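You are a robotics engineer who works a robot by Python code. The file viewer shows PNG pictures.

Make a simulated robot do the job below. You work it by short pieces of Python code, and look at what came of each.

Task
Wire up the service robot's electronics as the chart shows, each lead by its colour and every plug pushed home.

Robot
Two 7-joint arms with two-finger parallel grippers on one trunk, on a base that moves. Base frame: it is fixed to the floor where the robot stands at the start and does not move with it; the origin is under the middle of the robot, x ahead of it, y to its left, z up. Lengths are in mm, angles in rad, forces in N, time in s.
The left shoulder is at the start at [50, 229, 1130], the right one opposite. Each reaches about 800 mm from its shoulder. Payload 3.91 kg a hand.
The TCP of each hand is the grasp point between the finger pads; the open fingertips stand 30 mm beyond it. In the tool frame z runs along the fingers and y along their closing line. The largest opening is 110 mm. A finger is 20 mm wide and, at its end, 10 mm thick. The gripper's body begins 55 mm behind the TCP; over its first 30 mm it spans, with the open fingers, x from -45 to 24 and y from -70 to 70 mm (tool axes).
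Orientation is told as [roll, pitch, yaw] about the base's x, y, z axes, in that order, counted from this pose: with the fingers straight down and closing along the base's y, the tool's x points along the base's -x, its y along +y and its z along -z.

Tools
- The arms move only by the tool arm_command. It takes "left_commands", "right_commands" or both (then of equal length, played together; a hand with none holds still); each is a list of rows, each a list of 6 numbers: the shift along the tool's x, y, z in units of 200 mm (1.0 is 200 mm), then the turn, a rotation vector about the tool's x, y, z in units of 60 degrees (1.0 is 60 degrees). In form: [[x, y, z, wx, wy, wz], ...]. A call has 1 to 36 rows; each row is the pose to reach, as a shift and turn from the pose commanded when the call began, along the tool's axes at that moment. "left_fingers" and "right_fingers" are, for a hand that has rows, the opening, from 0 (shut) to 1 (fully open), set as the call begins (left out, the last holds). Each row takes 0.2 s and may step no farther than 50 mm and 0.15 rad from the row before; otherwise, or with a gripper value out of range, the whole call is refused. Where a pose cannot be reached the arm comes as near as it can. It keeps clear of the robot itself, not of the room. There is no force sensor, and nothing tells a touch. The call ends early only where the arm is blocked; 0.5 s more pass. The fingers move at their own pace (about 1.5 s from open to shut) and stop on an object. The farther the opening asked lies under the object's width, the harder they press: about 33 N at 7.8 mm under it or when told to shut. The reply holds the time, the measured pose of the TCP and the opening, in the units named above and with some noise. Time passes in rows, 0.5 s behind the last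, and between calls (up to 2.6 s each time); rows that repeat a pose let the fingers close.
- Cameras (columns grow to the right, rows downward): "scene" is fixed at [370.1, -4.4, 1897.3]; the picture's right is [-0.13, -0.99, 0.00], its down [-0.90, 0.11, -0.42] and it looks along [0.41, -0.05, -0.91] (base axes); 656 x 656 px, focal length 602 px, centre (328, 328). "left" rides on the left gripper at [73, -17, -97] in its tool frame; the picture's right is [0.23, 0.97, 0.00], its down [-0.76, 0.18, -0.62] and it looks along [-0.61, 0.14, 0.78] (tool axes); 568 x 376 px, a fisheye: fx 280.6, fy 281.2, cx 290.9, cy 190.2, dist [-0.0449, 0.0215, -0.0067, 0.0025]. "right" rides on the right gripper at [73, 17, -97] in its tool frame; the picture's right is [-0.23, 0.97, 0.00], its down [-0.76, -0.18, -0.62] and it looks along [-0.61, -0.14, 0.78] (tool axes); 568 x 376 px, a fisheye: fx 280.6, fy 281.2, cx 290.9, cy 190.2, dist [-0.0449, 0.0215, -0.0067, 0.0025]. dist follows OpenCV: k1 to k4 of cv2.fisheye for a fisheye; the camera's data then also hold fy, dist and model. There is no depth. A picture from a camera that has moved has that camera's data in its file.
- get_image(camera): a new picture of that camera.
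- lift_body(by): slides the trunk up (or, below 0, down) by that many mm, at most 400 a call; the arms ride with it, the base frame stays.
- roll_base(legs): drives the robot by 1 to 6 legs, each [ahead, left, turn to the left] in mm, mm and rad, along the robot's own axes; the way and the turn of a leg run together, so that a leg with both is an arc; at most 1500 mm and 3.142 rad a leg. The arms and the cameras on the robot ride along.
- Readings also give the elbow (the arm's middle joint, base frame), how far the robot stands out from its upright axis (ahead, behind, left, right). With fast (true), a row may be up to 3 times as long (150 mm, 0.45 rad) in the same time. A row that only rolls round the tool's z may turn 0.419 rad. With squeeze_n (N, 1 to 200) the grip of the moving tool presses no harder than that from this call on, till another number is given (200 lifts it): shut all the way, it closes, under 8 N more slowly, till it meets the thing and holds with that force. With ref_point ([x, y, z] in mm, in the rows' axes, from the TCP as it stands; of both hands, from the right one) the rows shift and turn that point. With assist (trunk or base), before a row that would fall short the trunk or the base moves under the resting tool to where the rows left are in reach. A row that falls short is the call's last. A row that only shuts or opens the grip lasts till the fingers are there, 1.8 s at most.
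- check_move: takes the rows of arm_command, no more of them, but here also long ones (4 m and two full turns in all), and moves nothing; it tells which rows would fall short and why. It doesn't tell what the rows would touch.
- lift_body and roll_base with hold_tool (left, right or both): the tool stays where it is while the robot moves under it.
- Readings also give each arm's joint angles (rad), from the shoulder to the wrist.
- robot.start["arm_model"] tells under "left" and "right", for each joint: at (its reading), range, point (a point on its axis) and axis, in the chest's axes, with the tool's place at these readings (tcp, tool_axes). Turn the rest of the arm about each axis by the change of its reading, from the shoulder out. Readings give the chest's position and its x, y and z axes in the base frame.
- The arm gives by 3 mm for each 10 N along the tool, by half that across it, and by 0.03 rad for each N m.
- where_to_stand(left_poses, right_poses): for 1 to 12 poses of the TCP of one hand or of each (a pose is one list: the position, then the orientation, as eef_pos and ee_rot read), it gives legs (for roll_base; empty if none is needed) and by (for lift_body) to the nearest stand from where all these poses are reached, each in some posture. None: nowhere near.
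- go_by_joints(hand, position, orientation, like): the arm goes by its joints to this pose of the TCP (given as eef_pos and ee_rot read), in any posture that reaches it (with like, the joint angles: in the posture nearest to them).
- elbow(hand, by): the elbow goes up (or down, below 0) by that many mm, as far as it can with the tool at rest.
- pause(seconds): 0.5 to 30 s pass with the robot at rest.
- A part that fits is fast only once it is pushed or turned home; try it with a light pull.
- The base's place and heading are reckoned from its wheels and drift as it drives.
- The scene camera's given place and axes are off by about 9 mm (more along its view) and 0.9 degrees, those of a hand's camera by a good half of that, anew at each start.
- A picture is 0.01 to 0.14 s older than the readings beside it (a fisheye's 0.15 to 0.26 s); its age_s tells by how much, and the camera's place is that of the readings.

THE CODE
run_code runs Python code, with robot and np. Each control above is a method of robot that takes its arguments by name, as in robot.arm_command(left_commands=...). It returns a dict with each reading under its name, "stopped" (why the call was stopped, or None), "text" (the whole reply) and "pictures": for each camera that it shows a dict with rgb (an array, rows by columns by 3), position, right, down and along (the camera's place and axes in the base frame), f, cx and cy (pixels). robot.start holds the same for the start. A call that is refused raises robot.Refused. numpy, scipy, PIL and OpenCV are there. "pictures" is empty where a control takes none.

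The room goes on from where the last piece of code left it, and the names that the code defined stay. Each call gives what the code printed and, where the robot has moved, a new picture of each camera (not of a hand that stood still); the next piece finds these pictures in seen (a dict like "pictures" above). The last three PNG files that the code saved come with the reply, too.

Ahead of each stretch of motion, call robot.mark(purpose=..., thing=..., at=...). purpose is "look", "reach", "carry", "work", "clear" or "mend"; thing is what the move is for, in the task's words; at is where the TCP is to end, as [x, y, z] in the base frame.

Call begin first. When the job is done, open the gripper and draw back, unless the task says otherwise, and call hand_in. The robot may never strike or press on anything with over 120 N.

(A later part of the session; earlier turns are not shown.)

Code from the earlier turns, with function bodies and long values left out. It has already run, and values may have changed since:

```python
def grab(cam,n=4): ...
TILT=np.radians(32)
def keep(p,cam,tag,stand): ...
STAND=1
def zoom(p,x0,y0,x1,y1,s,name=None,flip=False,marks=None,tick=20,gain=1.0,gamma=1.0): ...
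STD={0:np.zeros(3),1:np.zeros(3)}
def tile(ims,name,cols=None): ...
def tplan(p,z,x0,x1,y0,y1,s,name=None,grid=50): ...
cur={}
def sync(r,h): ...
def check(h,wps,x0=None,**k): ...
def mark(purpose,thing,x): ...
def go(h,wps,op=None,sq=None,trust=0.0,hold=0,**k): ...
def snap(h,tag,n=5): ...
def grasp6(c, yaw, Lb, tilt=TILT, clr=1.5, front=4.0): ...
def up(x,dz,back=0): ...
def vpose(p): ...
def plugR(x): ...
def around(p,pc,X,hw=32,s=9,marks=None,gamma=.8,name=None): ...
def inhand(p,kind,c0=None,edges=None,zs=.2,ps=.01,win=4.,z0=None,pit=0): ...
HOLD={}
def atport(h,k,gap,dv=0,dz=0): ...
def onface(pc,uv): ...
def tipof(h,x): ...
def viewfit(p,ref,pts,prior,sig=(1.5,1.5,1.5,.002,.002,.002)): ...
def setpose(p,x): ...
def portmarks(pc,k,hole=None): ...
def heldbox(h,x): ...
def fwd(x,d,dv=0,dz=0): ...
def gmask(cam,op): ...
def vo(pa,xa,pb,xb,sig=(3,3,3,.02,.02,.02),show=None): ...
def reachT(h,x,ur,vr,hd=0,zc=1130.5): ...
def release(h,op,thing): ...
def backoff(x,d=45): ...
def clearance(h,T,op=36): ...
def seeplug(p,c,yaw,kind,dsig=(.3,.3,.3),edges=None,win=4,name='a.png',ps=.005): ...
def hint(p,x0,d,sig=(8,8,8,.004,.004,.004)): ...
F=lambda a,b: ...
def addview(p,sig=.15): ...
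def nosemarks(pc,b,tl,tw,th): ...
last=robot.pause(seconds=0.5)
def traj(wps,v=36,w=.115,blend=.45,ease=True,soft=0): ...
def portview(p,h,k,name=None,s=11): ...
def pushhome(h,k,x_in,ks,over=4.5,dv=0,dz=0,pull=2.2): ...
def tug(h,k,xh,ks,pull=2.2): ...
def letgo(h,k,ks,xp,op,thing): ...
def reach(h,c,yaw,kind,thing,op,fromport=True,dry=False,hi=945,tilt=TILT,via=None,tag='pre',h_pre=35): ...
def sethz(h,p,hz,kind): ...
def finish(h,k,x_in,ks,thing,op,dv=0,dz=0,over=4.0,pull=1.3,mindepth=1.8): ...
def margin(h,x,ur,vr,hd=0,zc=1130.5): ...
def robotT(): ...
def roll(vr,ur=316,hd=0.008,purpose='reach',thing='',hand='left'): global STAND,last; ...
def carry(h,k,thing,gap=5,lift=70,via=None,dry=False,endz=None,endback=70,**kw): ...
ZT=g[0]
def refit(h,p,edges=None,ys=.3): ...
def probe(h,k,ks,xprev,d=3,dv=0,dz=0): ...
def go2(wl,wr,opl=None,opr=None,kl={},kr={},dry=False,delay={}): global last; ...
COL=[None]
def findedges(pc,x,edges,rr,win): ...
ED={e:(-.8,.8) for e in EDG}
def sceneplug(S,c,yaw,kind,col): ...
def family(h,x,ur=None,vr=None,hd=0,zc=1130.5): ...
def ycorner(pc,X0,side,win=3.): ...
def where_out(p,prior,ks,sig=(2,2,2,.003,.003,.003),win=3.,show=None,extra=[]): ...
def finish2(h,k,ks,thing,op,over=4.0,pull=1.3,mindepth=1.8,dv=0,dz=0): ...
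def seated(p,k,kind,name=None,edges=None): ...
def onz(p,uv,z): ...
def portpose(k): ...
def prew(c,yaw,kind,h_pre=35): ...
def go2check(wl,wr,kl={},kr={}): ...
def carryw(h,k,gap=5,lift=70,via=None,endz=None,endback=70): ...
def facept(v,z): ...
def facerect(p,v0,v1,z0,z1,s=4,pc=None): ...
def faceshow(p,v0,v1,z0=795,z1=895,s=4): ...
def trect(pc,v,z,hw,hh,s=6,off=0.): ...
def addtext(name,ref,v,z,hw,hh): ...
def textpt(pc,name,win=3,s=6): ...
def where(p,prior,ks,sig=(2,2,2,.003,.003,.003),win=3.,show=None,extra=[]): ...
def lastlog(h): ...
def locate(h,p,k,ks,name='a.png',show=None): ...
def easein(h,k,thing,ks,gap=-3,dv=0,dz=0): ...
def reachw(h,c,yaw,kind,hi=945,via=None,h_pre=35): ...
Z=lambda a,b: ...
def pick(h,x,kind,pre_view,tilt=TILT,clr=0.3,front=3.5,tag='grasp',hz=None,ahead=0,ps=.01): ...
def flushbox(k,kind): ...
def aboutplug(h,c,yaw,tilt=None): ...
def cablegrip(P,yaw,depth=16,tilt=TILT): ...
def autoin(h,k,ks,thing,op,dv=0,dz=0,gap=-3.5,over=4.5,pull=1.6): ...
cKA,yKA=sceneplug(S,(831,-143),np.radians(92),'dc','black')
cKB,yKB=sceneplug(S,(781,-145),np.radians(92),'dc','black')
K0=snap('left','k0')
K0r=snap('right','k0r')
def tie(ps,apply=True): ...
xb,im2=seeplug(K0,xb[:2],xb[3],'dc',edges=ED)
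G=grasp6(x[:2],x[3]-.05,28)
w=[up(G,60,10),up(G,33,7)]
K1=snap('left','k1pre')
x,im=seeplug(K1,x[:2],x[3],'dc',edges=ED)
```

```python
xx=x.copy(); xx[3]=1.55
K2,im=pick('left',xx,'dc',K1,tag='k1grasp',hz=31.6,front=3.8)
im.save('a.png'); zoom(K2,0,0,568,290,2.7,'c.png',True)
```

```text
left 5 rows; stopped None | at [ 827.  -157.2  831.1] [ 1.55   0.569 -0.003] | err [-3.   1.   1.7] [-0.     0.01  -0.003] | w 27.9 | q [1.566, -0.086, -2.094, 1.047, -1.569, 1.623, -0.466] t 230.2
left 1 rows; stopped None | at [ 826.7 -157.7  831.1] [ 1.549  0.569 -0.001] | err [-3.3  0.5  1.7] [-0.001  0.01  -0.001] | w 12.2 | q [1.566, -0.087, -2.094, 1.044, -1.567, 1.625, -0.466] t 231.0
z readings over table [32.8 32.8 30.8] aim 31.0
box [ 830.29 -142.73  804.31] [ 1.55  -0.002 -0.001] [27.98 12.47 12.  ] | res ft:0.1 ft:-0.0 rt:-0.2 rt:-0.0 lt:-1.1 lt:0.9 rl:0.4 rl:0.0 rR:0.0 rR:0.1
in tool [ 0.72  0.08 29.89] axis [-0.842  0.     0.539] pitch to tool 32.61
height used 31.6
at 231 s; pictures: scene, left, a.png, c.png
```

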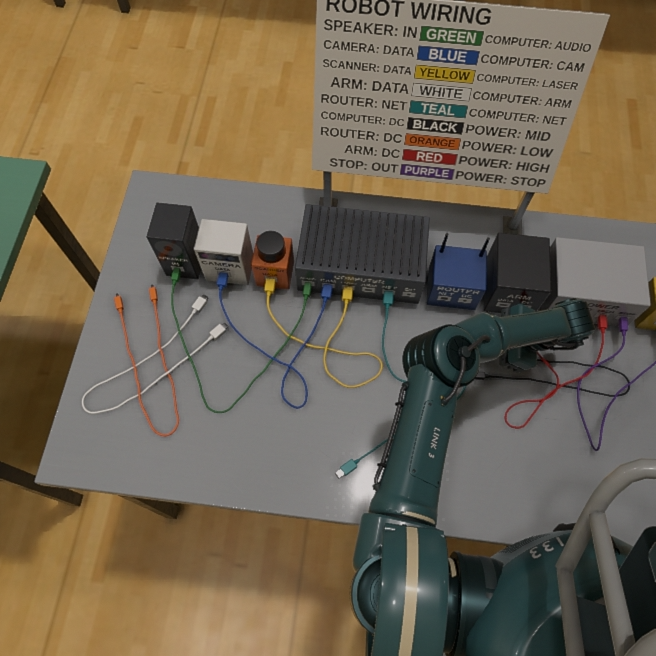

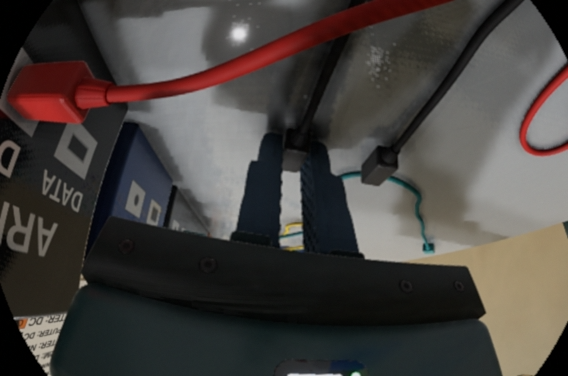

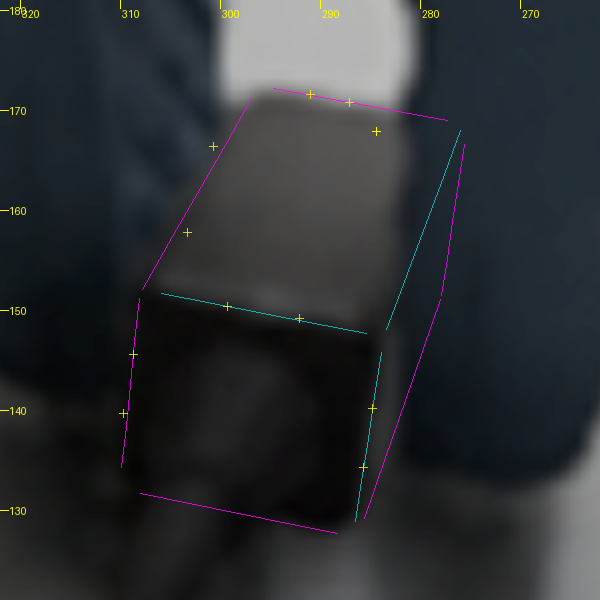

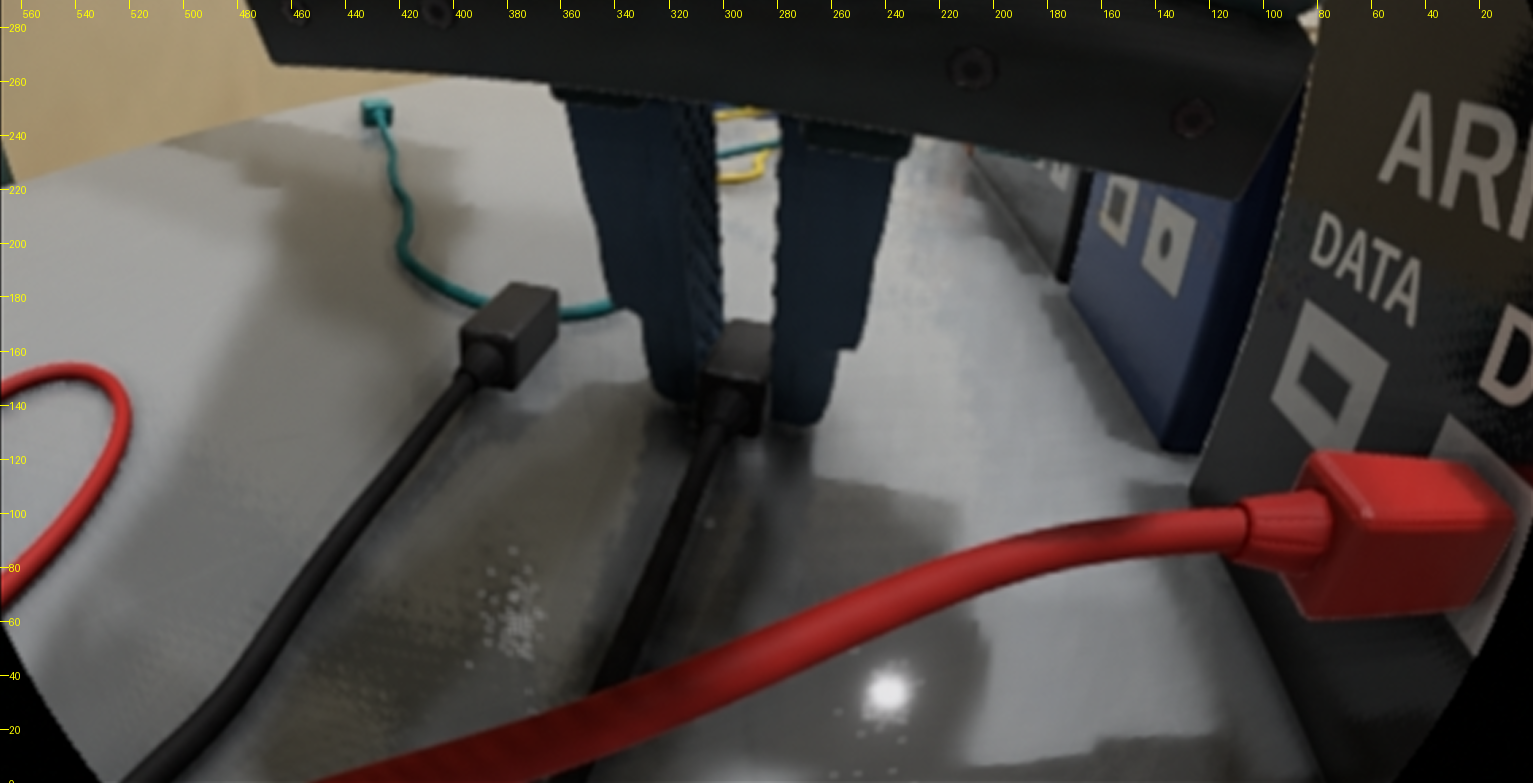

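```python
HOLD['left']['c'][1]=.3
T1=atport('left','cdc',5); x0=cur['left'].copy()
w=[up(x0,32,-14),np.array([828,-62,868,.85,TILT,0]),np.array([842,-6,866,.15,TILT,0]),up(T1,0,16),T1]
KC2=dict(v=24,blend=.45,soft=4)
r=check('left',w,**KC2); clearance('left',traj([x0]+w,**KC2),13)
if 'every row' in r['text']:
    mark('carry','black plug to COMPUTER DC',atport('left','cdc',-9.5)); go('left',w,**KC2)
    K3=snap('left','cdc_port'); KS=['carm','rnet','rdc','adata']
    xl=locate('left',K3,'cdc',KS,show='b.png'); zoom(K3,0,0,568,290,2.7,'c.png',True)
```

```text
21 rows: every row is in reach
to faces [19 19 19 20 22 25 28 31 35 38 42 47 51 50 43 31 24 21 20 19 19] | body over table 58 | tips [ 9 22 32 35 36 37 38 38 38 38 38 38 37 37 35 34 34 34 34 34 34]
left 21 rows; stopped None | at [873.6  -0.3 862.6] [0.01  0.571 0.008] | err [-3.  -0.9 -0. ] [0.003 0.002 0.008] | w 12.1 | q [1.775, 0.73, -2.183, 1.782, -2.159, 0.86, -1.766] t 235.3
cdc_port [873.6    2.99 861.33] [0.0084 0.5711 0.0076] d [ 0.73  3.77 -0.07] carm(25.0x18.3 e-0.0,0.0) rnet(25.5x18.5 e-0.0,-0.0) rdc(25.4x18.4 e0.0,-0.0) adata(26.0x18.3 e-0.0,0.0)
cdc_port [873.61   3.   861.32] [0.0083 0.5711 0.0075] d [ 0.01  0.01 -0.  ] carm(25.0x18.3 e-0.0,0.0) rnet(25.5x18.5 e-0.0,-0.0) rdc(25.4x18.4 e0.0,-0.0) adata(26.0x18.3 e-0.0,0.0)
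tip-port [-7.9   2.61 -1.24]
at 235 s; pictures: scene, left, b.png, a.png, c.png
```

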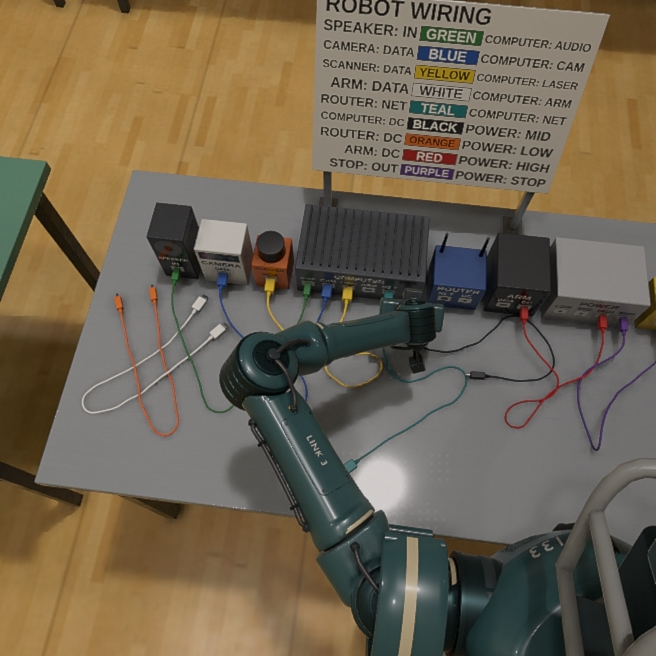

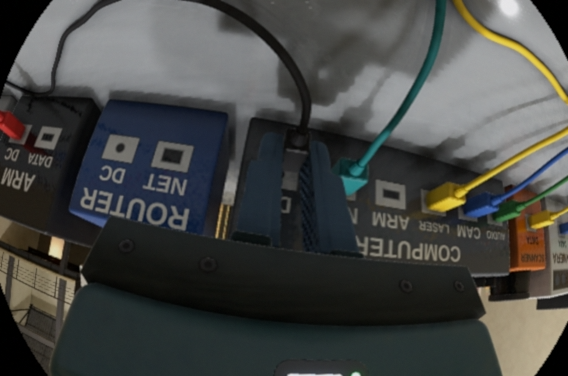

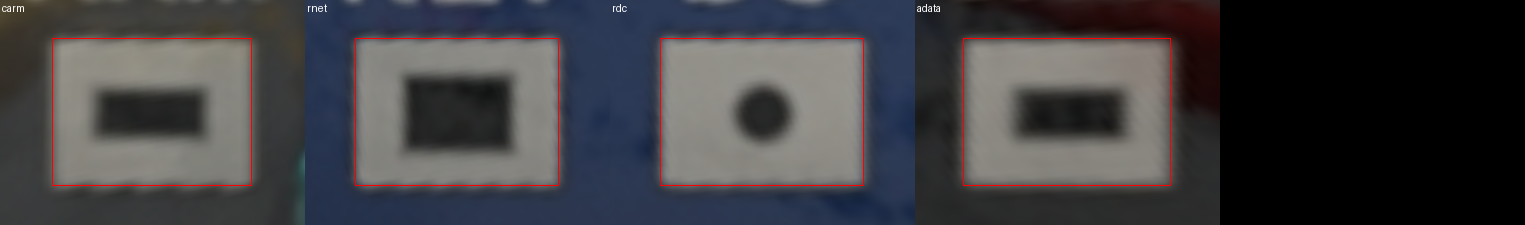

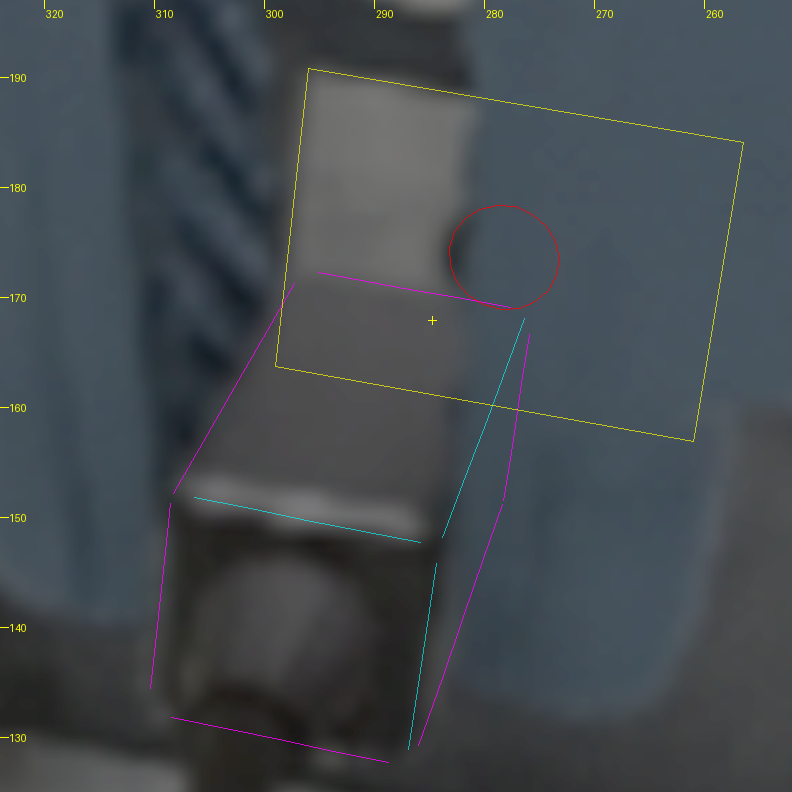

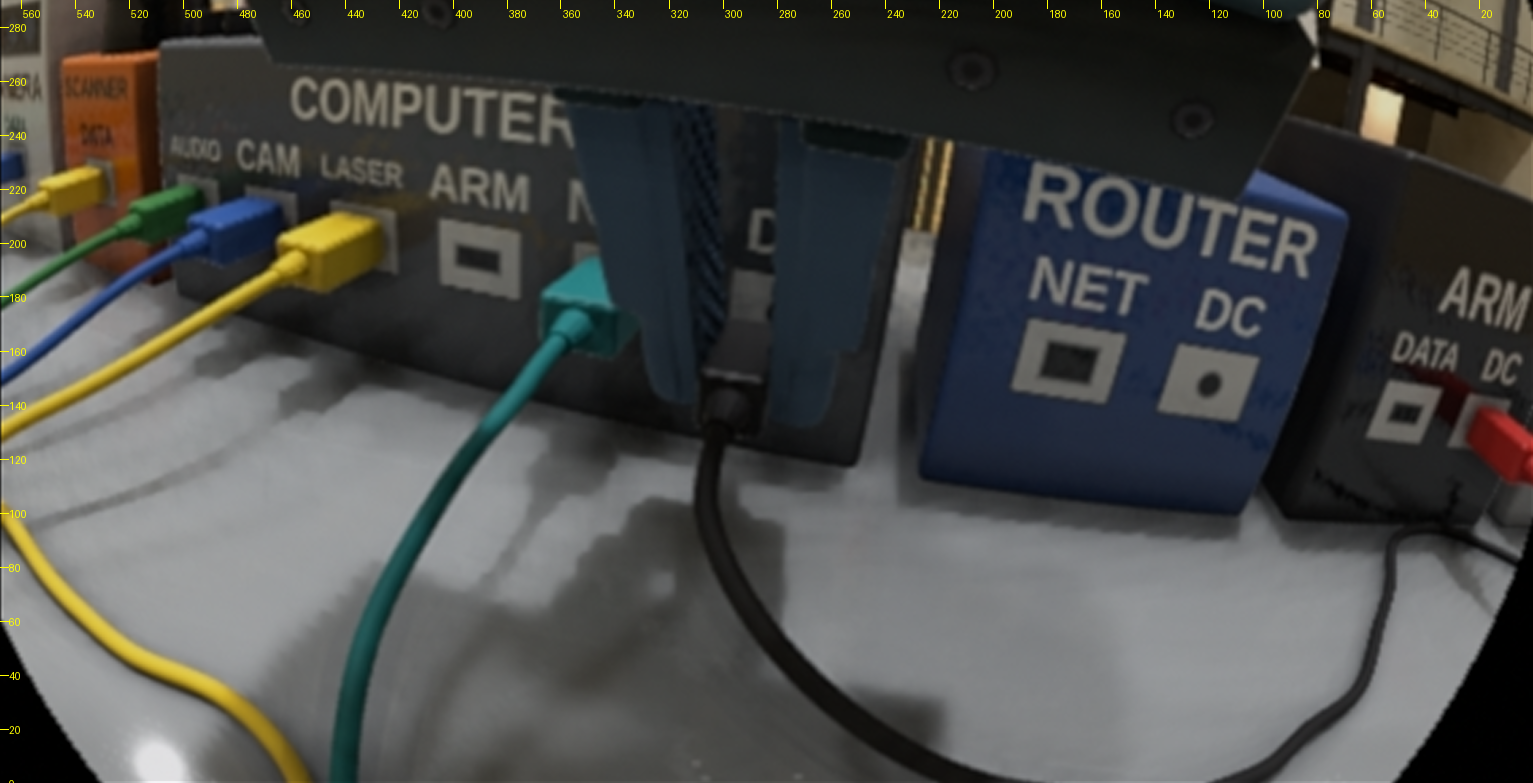

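```python
ok,xi=autoin('left','cdc',KS,'black plug into COMPUTER DC',25); print(ok)
```

```text
left 8 rows; stopped None | at [882.4  -2.2 863.8] [ 0.002  0.563 -0.002] | err [-2.6 -2.9  1.2] [-0.006 -0.006 -0.002] | w 12.1 | q [1.772, 0.712, -2.175, 1.738, -2.115, 0.841, -1.81] t 237.0
cdc_in [883.41   0.84 862.65] [ 0.0036  0.5659 -0.0002] d [-0.34  1.63 -0.57] carm(25.0x18.3 e-0.0,0.0) rnet(25.5x18.4 e-0.0,-0.0) rdc(25.4x18.4 e0.0,-0.0) adata(26.0x18.3 e-0.0,0.0)
tip-port [ 1.78  0.06 -0.11] off aim [-1.64   0.182  0.015 -0.004 -0.003 -0.   ]
None
at 237 s; pictures: scene, left, a.png
```

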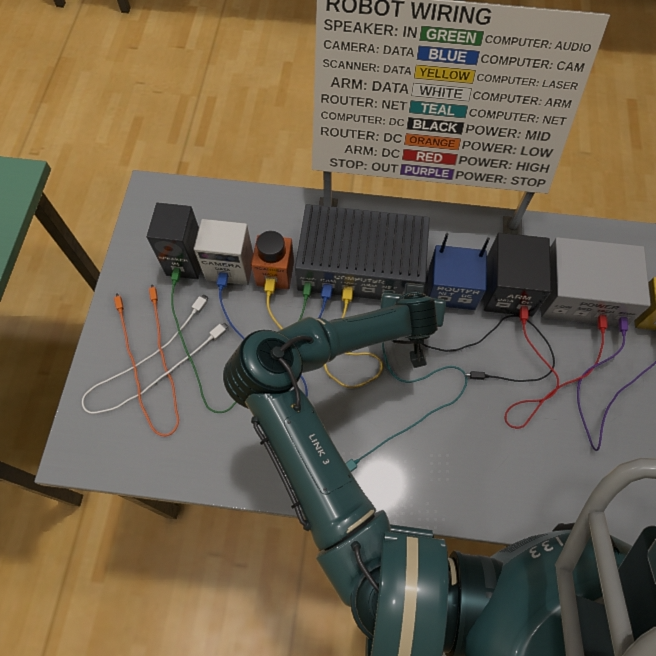

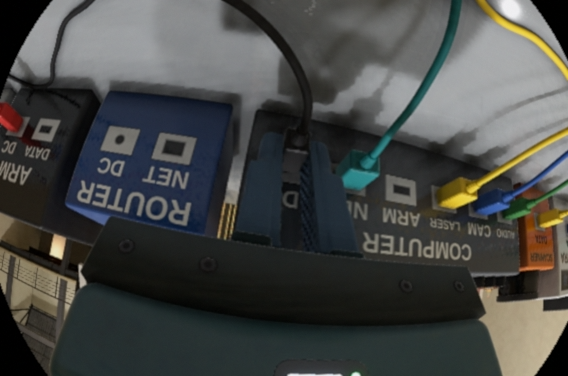

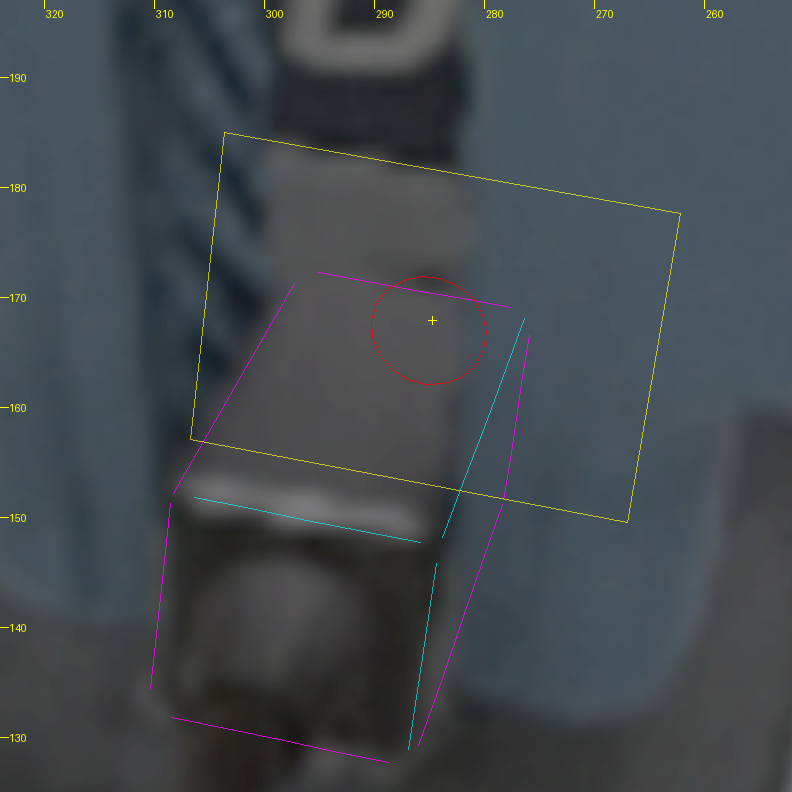

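```python
cur['left'][0]=xi[0]+.4
print(finish('left','cdc',xi,KS,'black plug in COMPUTER DC',25,over=4.5,pull=1.7))
```

```text
left 6 rows; stopped None | at [890.2  -2.2 863.8] [ 0.004  0.557 -0.002] | err [-5.4 -3.   1.2] [-0.004 -0.012 -0.002] | w 12.1 | q [1.765, 0.695, -2.169, 1.691, -2.075, 0.827, -1.85] t 238.3
cdc_home [891.52   1.02 862.57] [ 0.0009  0.5693 -0.0012] d [ 0.47  0.31 -0.07] carm(24.9x18.2 e-0.0,0.0) rnet(25.5x18.3 e-0.0,-0.0) rdc(25.4x18.3 e0.1,-0.0) adata(26.0x18.2 e-0.0,0.0)
HOME tip-port [ 9.97  0.11 -0.07] held back [ 4.031 -0.277  0.071  0.006 -0.     0.001]
left 4 rows; stopped None | at [890.   -2.2 863.5] [ 0.     0.566 -0.001] | err [ 0.1 -2.9  0.9] [-0.007 -0.003 -0.001] | w 12.1 | q [1.763, 0.702, -2.169, 1.705, -2.101, 0.827, -1.834] t 239.2
cdc_pull [891.53   1.08 862.53] [-0.0008  0.5693 -0.0012] d [ 0.01  0.06 -0.03] carm(24.9x18.3 e-0.0,0.0) rnet(25.5x18.4 e-0.0,-0.0) rdc(25.4x18.4 e0.0,-0.0) adata(26.0x18.3 e-0.0,0.0)
PULL tip-port [ 9.99  0.11 -0.1 ] moved [ 0.01 -0.   -0.03] cmd-actual [-1.713 -0.381  0.103  0.008 -0.     0.001]
left 1 rows; stopped None | at [891.1   0.6 865.2] [ 0.002  0.567 -0.003] | err [ 1.3 -0.1  2.6] [-0.005 -0.002 -0.003] | w 24.8 | q [1.765, 0.703, -2.169, 1.705, -2.101, 0.829, -1.831] t 240.0
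cdc_free [890.75   1.67 862.87] [ 0.0034  0.5694 -0.0018] d [0.93 0.97 0.24] carm(25.0x18.3 e-0.0,0.0) rnet(25.5x18.4 e-0.0,-0.0) rdc(25.4x18.4 e0.1,-0.0) adata(26.0x18.3 e-0.0,0.0)
sprang [-0.78   0.59   0.34   0.004  0.    -0.001]
True
at 240 s; pictures: scene, left, a.png
```

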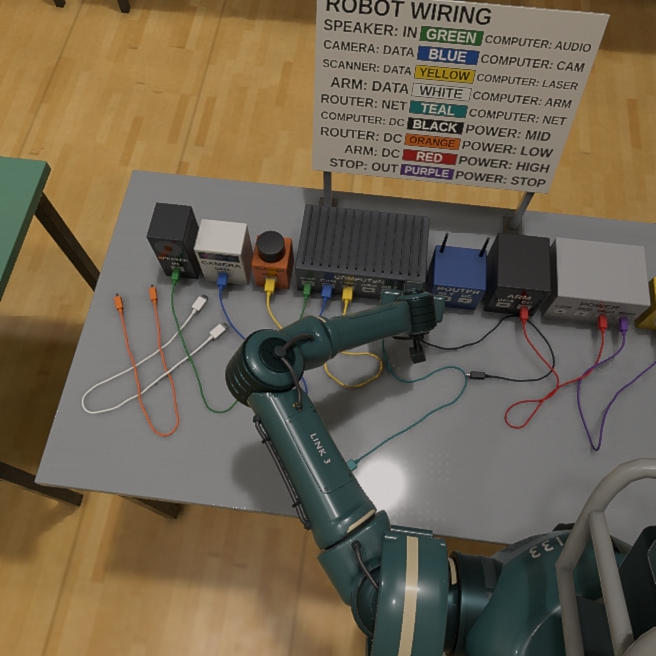

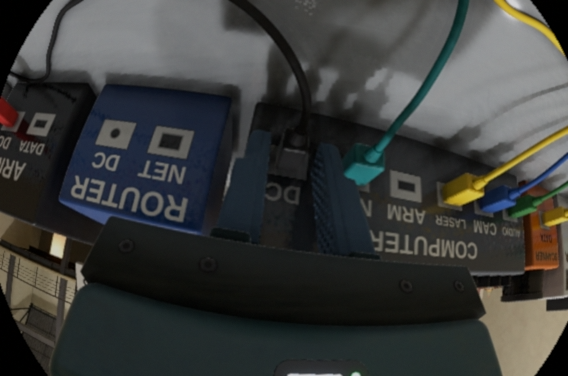

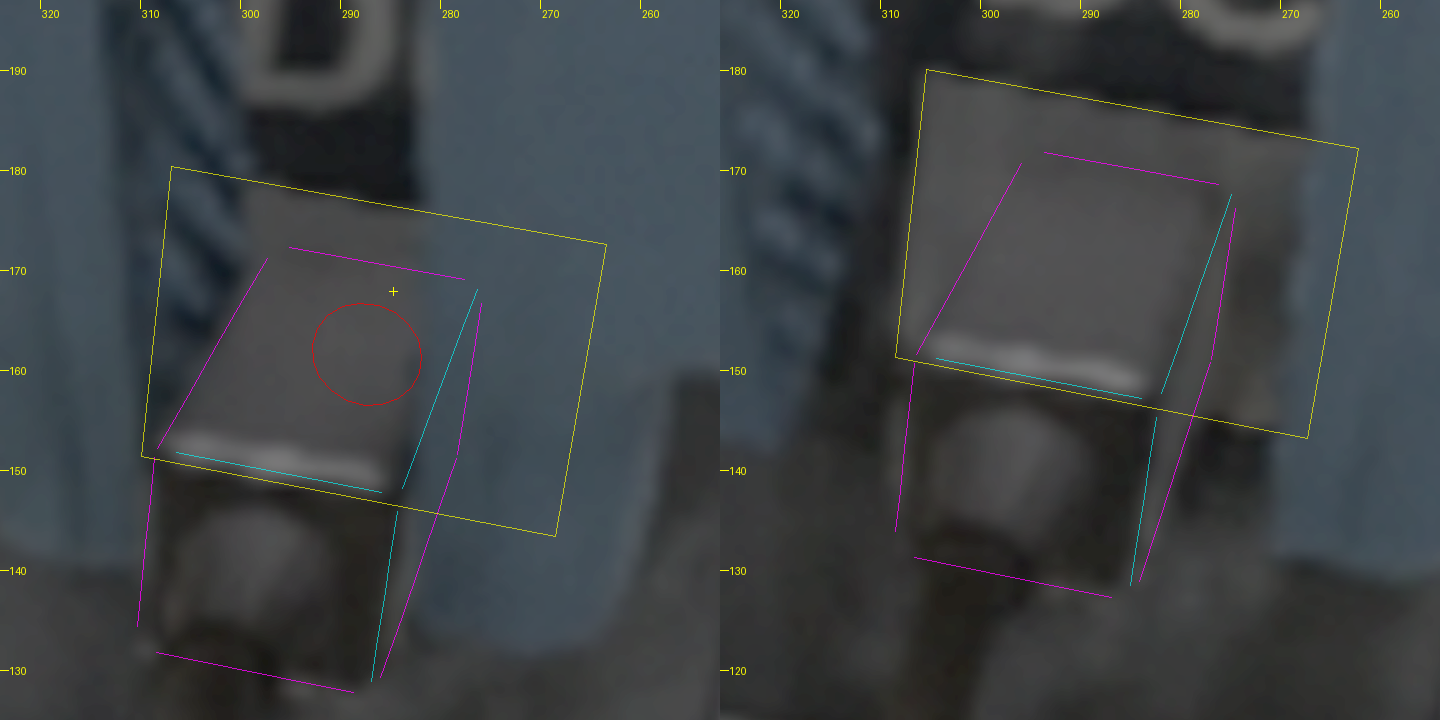

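```python
S=keep(grab('scene',6),'scene','S',STAND)
tplan(S,ZT+5,620,940,-480,80,2.6,'a.png',50)
Kr=snap('right','kr',8); zoom(Kr,400,0,568,150,7,'b.png',True)
cKB,yKB=sceneplug(S,(781,-146),np.radians(95),'dc','black'); print(cKB,np.degrees(yKB))
G,w=reachw('left',(781.5,-146),1.64,'dc',via=[np.array([810,-90,925,.85,TILT,0])])
r=check('left',w+[G],soft=3); clearance('left',traj([cur['left']]+w,soft=3),28)
```

```text
[ 780.07724941 -146.25864904] 95.23743182128743
22 rows: every row is in reach
to faces [13 29 44 52 57 61 66 70 75 80 81 77 72 69 66 64 64 61 61 61 61] | body over table 86 | tips [45 66 83 90 92 93 94 94 94 94 93 92 91 89 82 68 48 38 37 37 36]
at 240 s; pictures: scene, a.png, b.png
```

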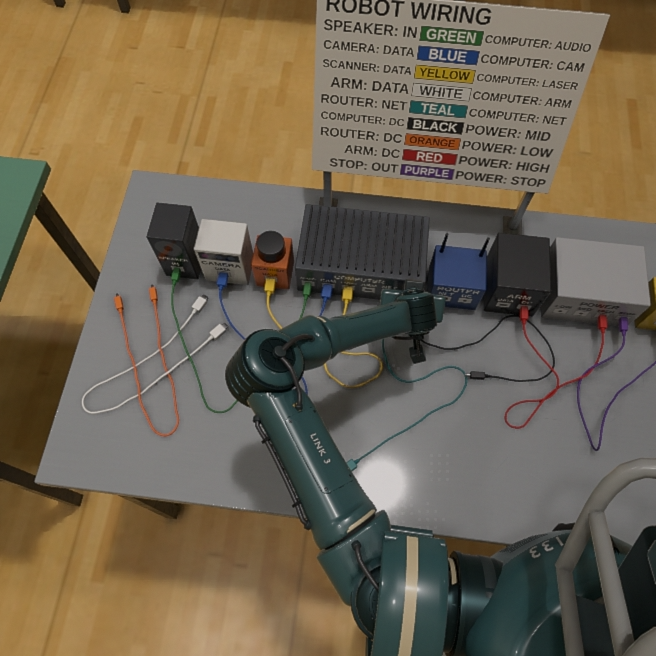

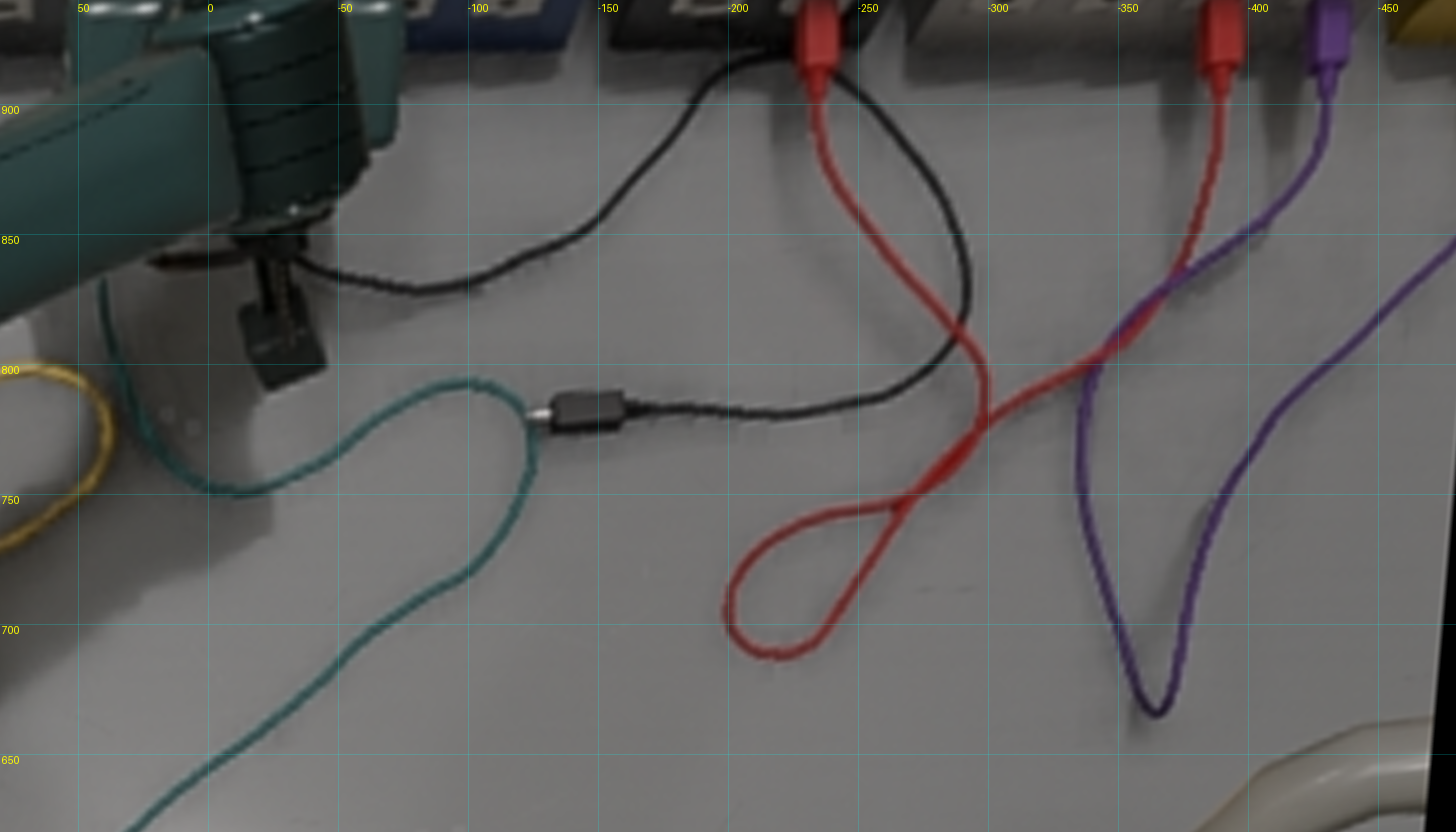

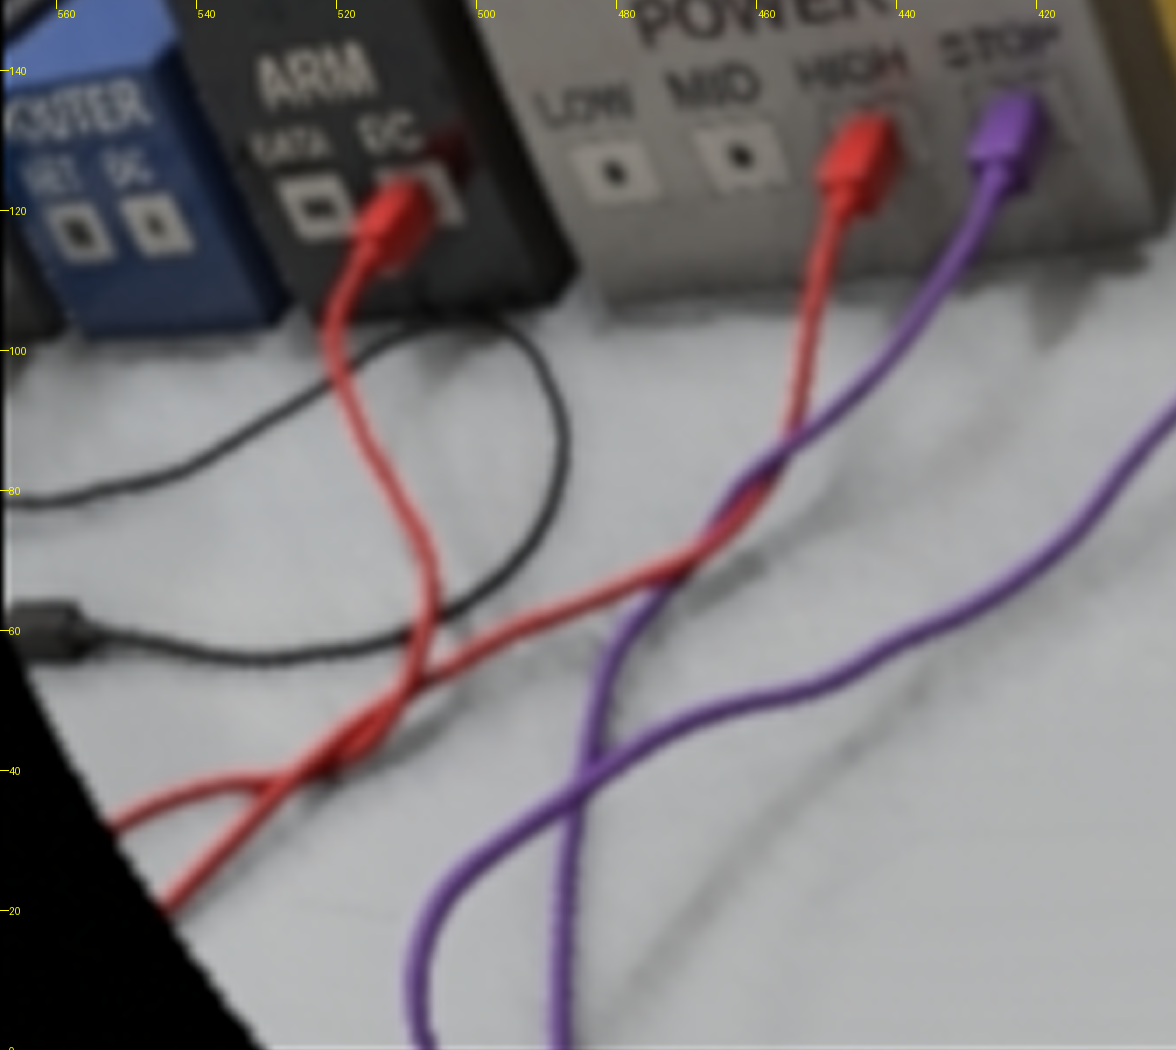

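```python
mark('reach','second black plug',G); go('left',w,op=28,soft=3)
K4=snap('left','k2pre')
x1=where(K4,cur['left'],['rnet','rdc','adata'],sig=(3,3,3,.003,.003,.003))
COL[0]=None
x,im=seeplug(K4,(781.5,-146),1.66,'dc',edges=ED); x,im=seeplug(K4,x[:2],x[3],'dc',edges=ED)
im.save('a.png'); zoom(K4,0,0,568,290,2.7,'c.png',True)
```

```text
left 21 rows; stopped None | at [ 782.2 -173.2  866.5] [1.637 0.558 0.002] | err [-0.8 -4.9  0.9] [-0.003 -0.001  0.002] | w 27.9 | q [1.632, -0.038, -2.009, 1.25, -1.503, 1.714, -0.253] t 244.3
k2pre [ 785.39 -173.08  867.1 ] [1.6384 0.5522 0.0018] d [3.18 0.16 0.6 ] rnet(25.6x18.6 e-0.0,-0.1) rdc(25.4x18.6 e0.1,0.0) adata(25.9x18.4 e-0.1,0.0)
box [ 780.24 -146.56  804.27] [ 1.657 -0.002  0.001] [27.84 12.68 11.79] | res ft:0.0 ft:0.1 rt:-0.1 rt:-0.2 rb:-0.1 rb:0.0 lt:0.1 lt:-0.4 Rt:-2.2 Rt:-1.6 Rb:0.6 Rb:0.0 rl:-0.0 rl:0.2 rR:-0.5 rR:-1.2 fR:0.0 fR:0.1
box [ 780.24 -146.57  804.27] [ 1.658 -0.002  0.001] [27.84 12.68 11.79] | res ft:0.0 ft:0.1 rt:-0.1 rt:-0.3 rb:-0.1 rb:0.0 lt:0.1 lt:-0.4 Rt:-2.2 Rt:-1.6 Rb:0.6 Rb:0.1 rl:-0.0 rl:0.2 rR:-0.5 rR:-1.2 fR:0.0 fR:0.1
at 244 s; pictures: scene, left, a.png, c.png
```

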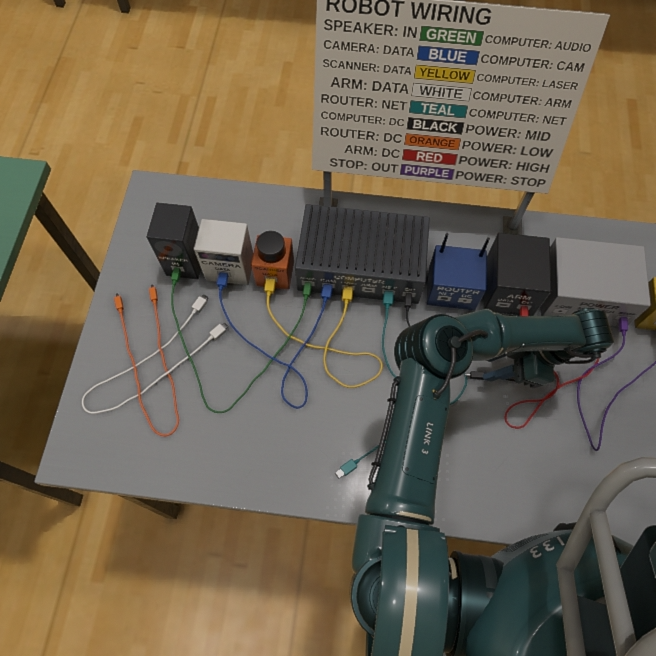

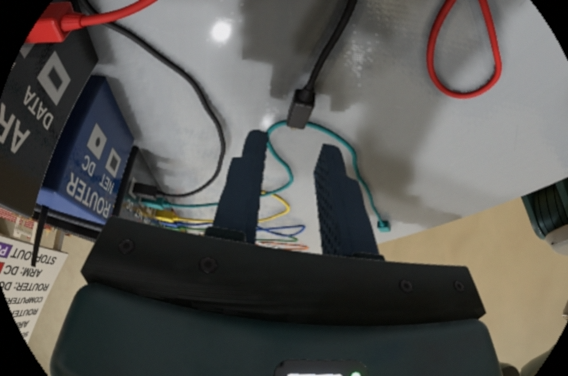

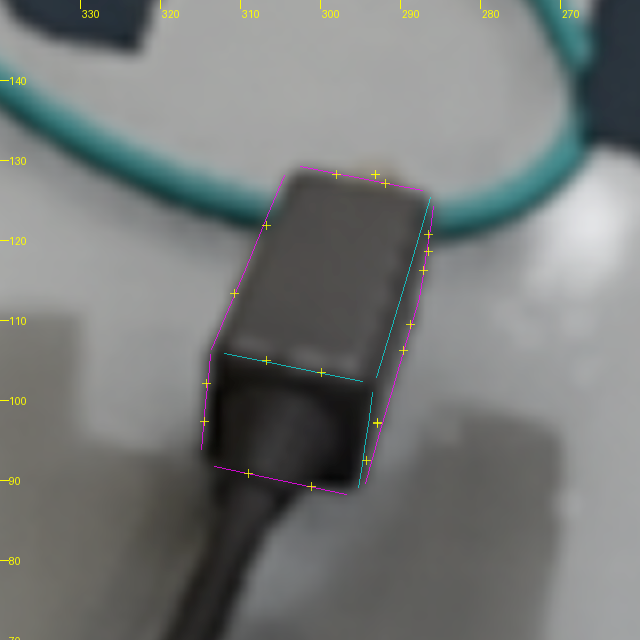

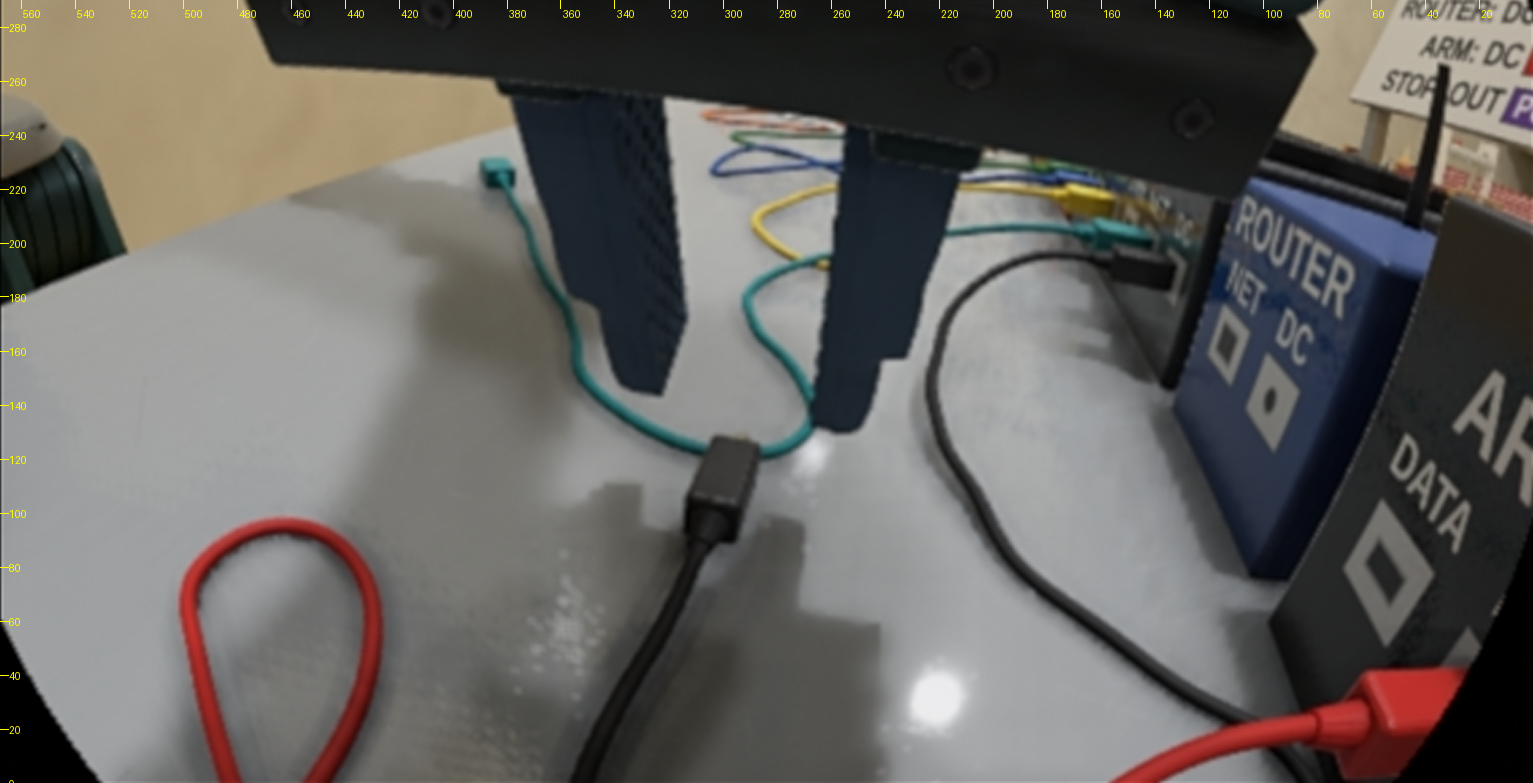

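```python
K4.pop('n',None); pr=lastlog('left')[2]+np.r_[2.5,.5,-1.5,0,0,0]
x1=where(K4,pr,['rnet','rdc'],sig=(3,3,1,.003,.002,.002))
x,im=seeplug(K4,x[:2],x[3],'dc',edges=ED); x,im=seeplug(K4,x[:2],x[3],'dc',edges=ED)
xx=x.copy(); xx[3]=1.63
K5,im=pick('left',xx,'dc',K4,tag='k2grasp',hz=31.6,front=3.8)
im.save('a.png')
```

```text
k2pre [ 786.44 -171.18  865.87] [1.638  0.5574 0.0013] d [1.74 1.55 0.87] rnet(25.4x18.4 e0.1,-0.1) rdc(25.2x18.4 e-0.1,0.1)
box [ 781.63 -145.76  804.26] [ 1.66  -0.002  0.002] [27.79 12.6  11.66] | res ft:0.0 ft:0.1 rt:-0.1 rt:-0.2 rb:-0.1 rb:-0.0 lt:0.0 lt:-0.4 Rt:-2.1 Rt:-1.6 Rb:0.7 Rb:0.1 rl:-0.0 rl:0.2 rR:-0.4 rR:-1.1 fR:0.0 fR:0.1
box [ 781.62 -145.75  804.25] [ 1.66  -0.002  0.002] [27.79 12.6  11.65] | res ft:0.0 ft:0.1 rt:-0.1 rt:-0.2 rb:-0.1 rb:-0.0 lt:0.1 lt:-0.4 Rt:-2.1 Rt:-1.6 Rb:0.7 Rb:0.1 rl:-0.0 rl:0.2 rR:-0.4 rR:-1.1 fR:0.0 fR:0.1
left 5 rows; stopped None | at [ 780.  -161.4  831.6] [1.638 0.558 0.001] | err [-2.5 -1.5  2.2] [ 0.008 -0.001  0.001] | w 27.9 | q [1.571, -0.026, -2.051, 1.248, -1.548, 1.658, -0.241] t 245.4
left 1 rows; stopped None | at [ 777.5 -164.   831.5] [1.628 0.559 0.001] | err [-5.  -4.1  2.1] [-0.002  0.     0.001] | w 12.2 | q [1.571, -0.028, -2.051, 1.251, -1.55, 1.658, -0.243] t 246.2
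z readings over table [33.3 33.2 31.1] aim 31.0
box [ 781.26 -142.88  804.32] [ 1.63  -0.007  0.002] [27.96 12.59 12.  ] | res ft:0.1 ft:-0.0 rt:-0.4 rt:-0.2 lt:1.1 lt:-0.1 rl:-0.3 rl:0.9 rR:-0.2 rR:-0.0
in tool [-0.9   0.15 30.74] axis [-0.844 -0.     0.536] pitch to tool 32.42
height used 31.6
at 246 s; pictures: scene, left, a.png
```

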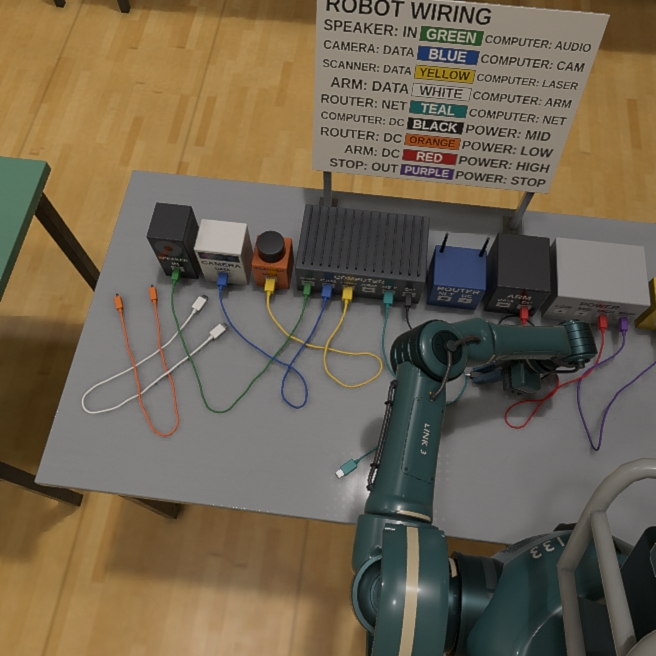

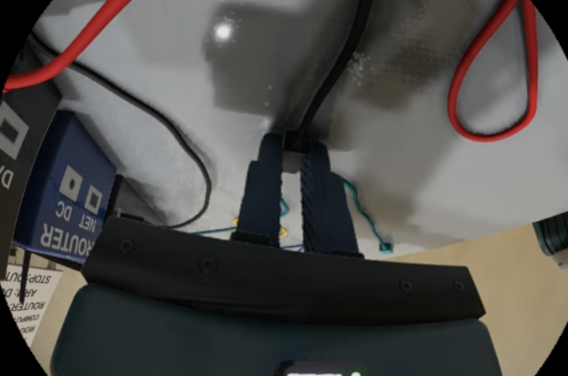

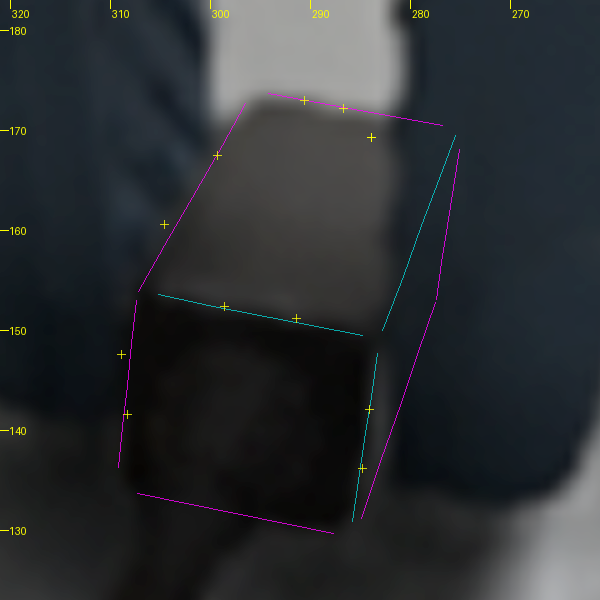

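```python
HOLD['left']['c'][1]=.3
T1=atport('left','mid',5); x0=cur['left'].copy()
w=[up(x0,40)+[-8,3,0,-.05,0,0],np.array([705,-150,890,1.15,TILT,0]),np.array([685,-230,912,.55,TILT,0]),np.array([770,-325,912,.1,TILT,0]),up(T1,22,55),up(T1,0,22),T1]
KC3=dict(v=30,blend=.45,soft=4)
r=check('left',w+[atport('left','mid',-14)],**KC3); clearance('left',traj([x0]+w,**KC3),13)
```

```text
25 rows: every row is in reach
to faces [ 67  80  98 117 133 146 191 198 201 200 194 182 164 145 123  99  74  52  35  26  23  22  21  21] | body over table 61 | tips [12 32 47 53 58 63 67 71 75 79 81 83 83 82 78 68 54 40 35 34 34 34 34 34]
at 246 s; pictures: scene
```

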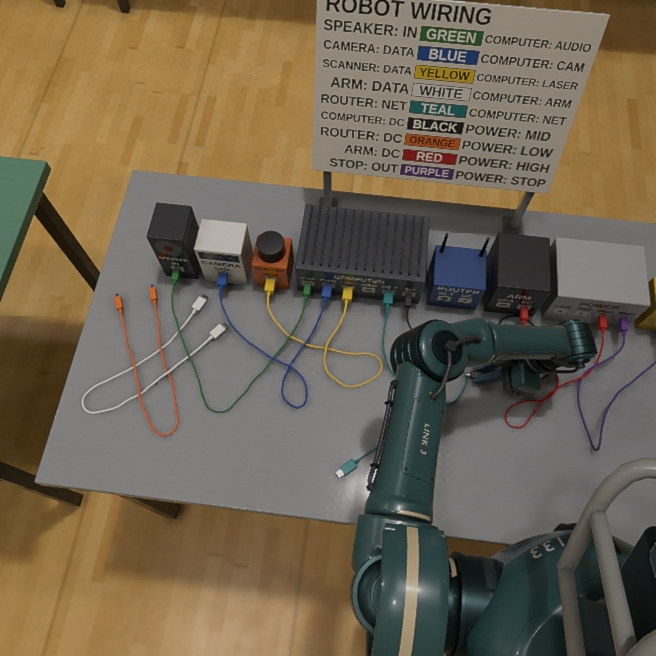

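```python
mark('carry','second black plug to POWER MID',atport('left','mid',-9.5)); go('left',w,**KC3)
K6=snap('left','mid_port'); zoom(K6,0,0,568,290,2.7,'c.png',True)
Kr=snap('right','kr',8); zoom(Kr,380,0,568,170,6,'b.png',True)
```

```text
left 24 rows; stopped None | at [ 874.5 -337.3  863. ] [0.009 0.565 0.003] | err [-2.7 -2.2  0.4] [ 0.002 -0.001  0.003] | w 12.1 | q [1.602, -0.241, -2.025, 1.066, -1.922, 1.086, -1.618] t 251.1
at 251 s; pictures: scene, left, c.png, b.png
```

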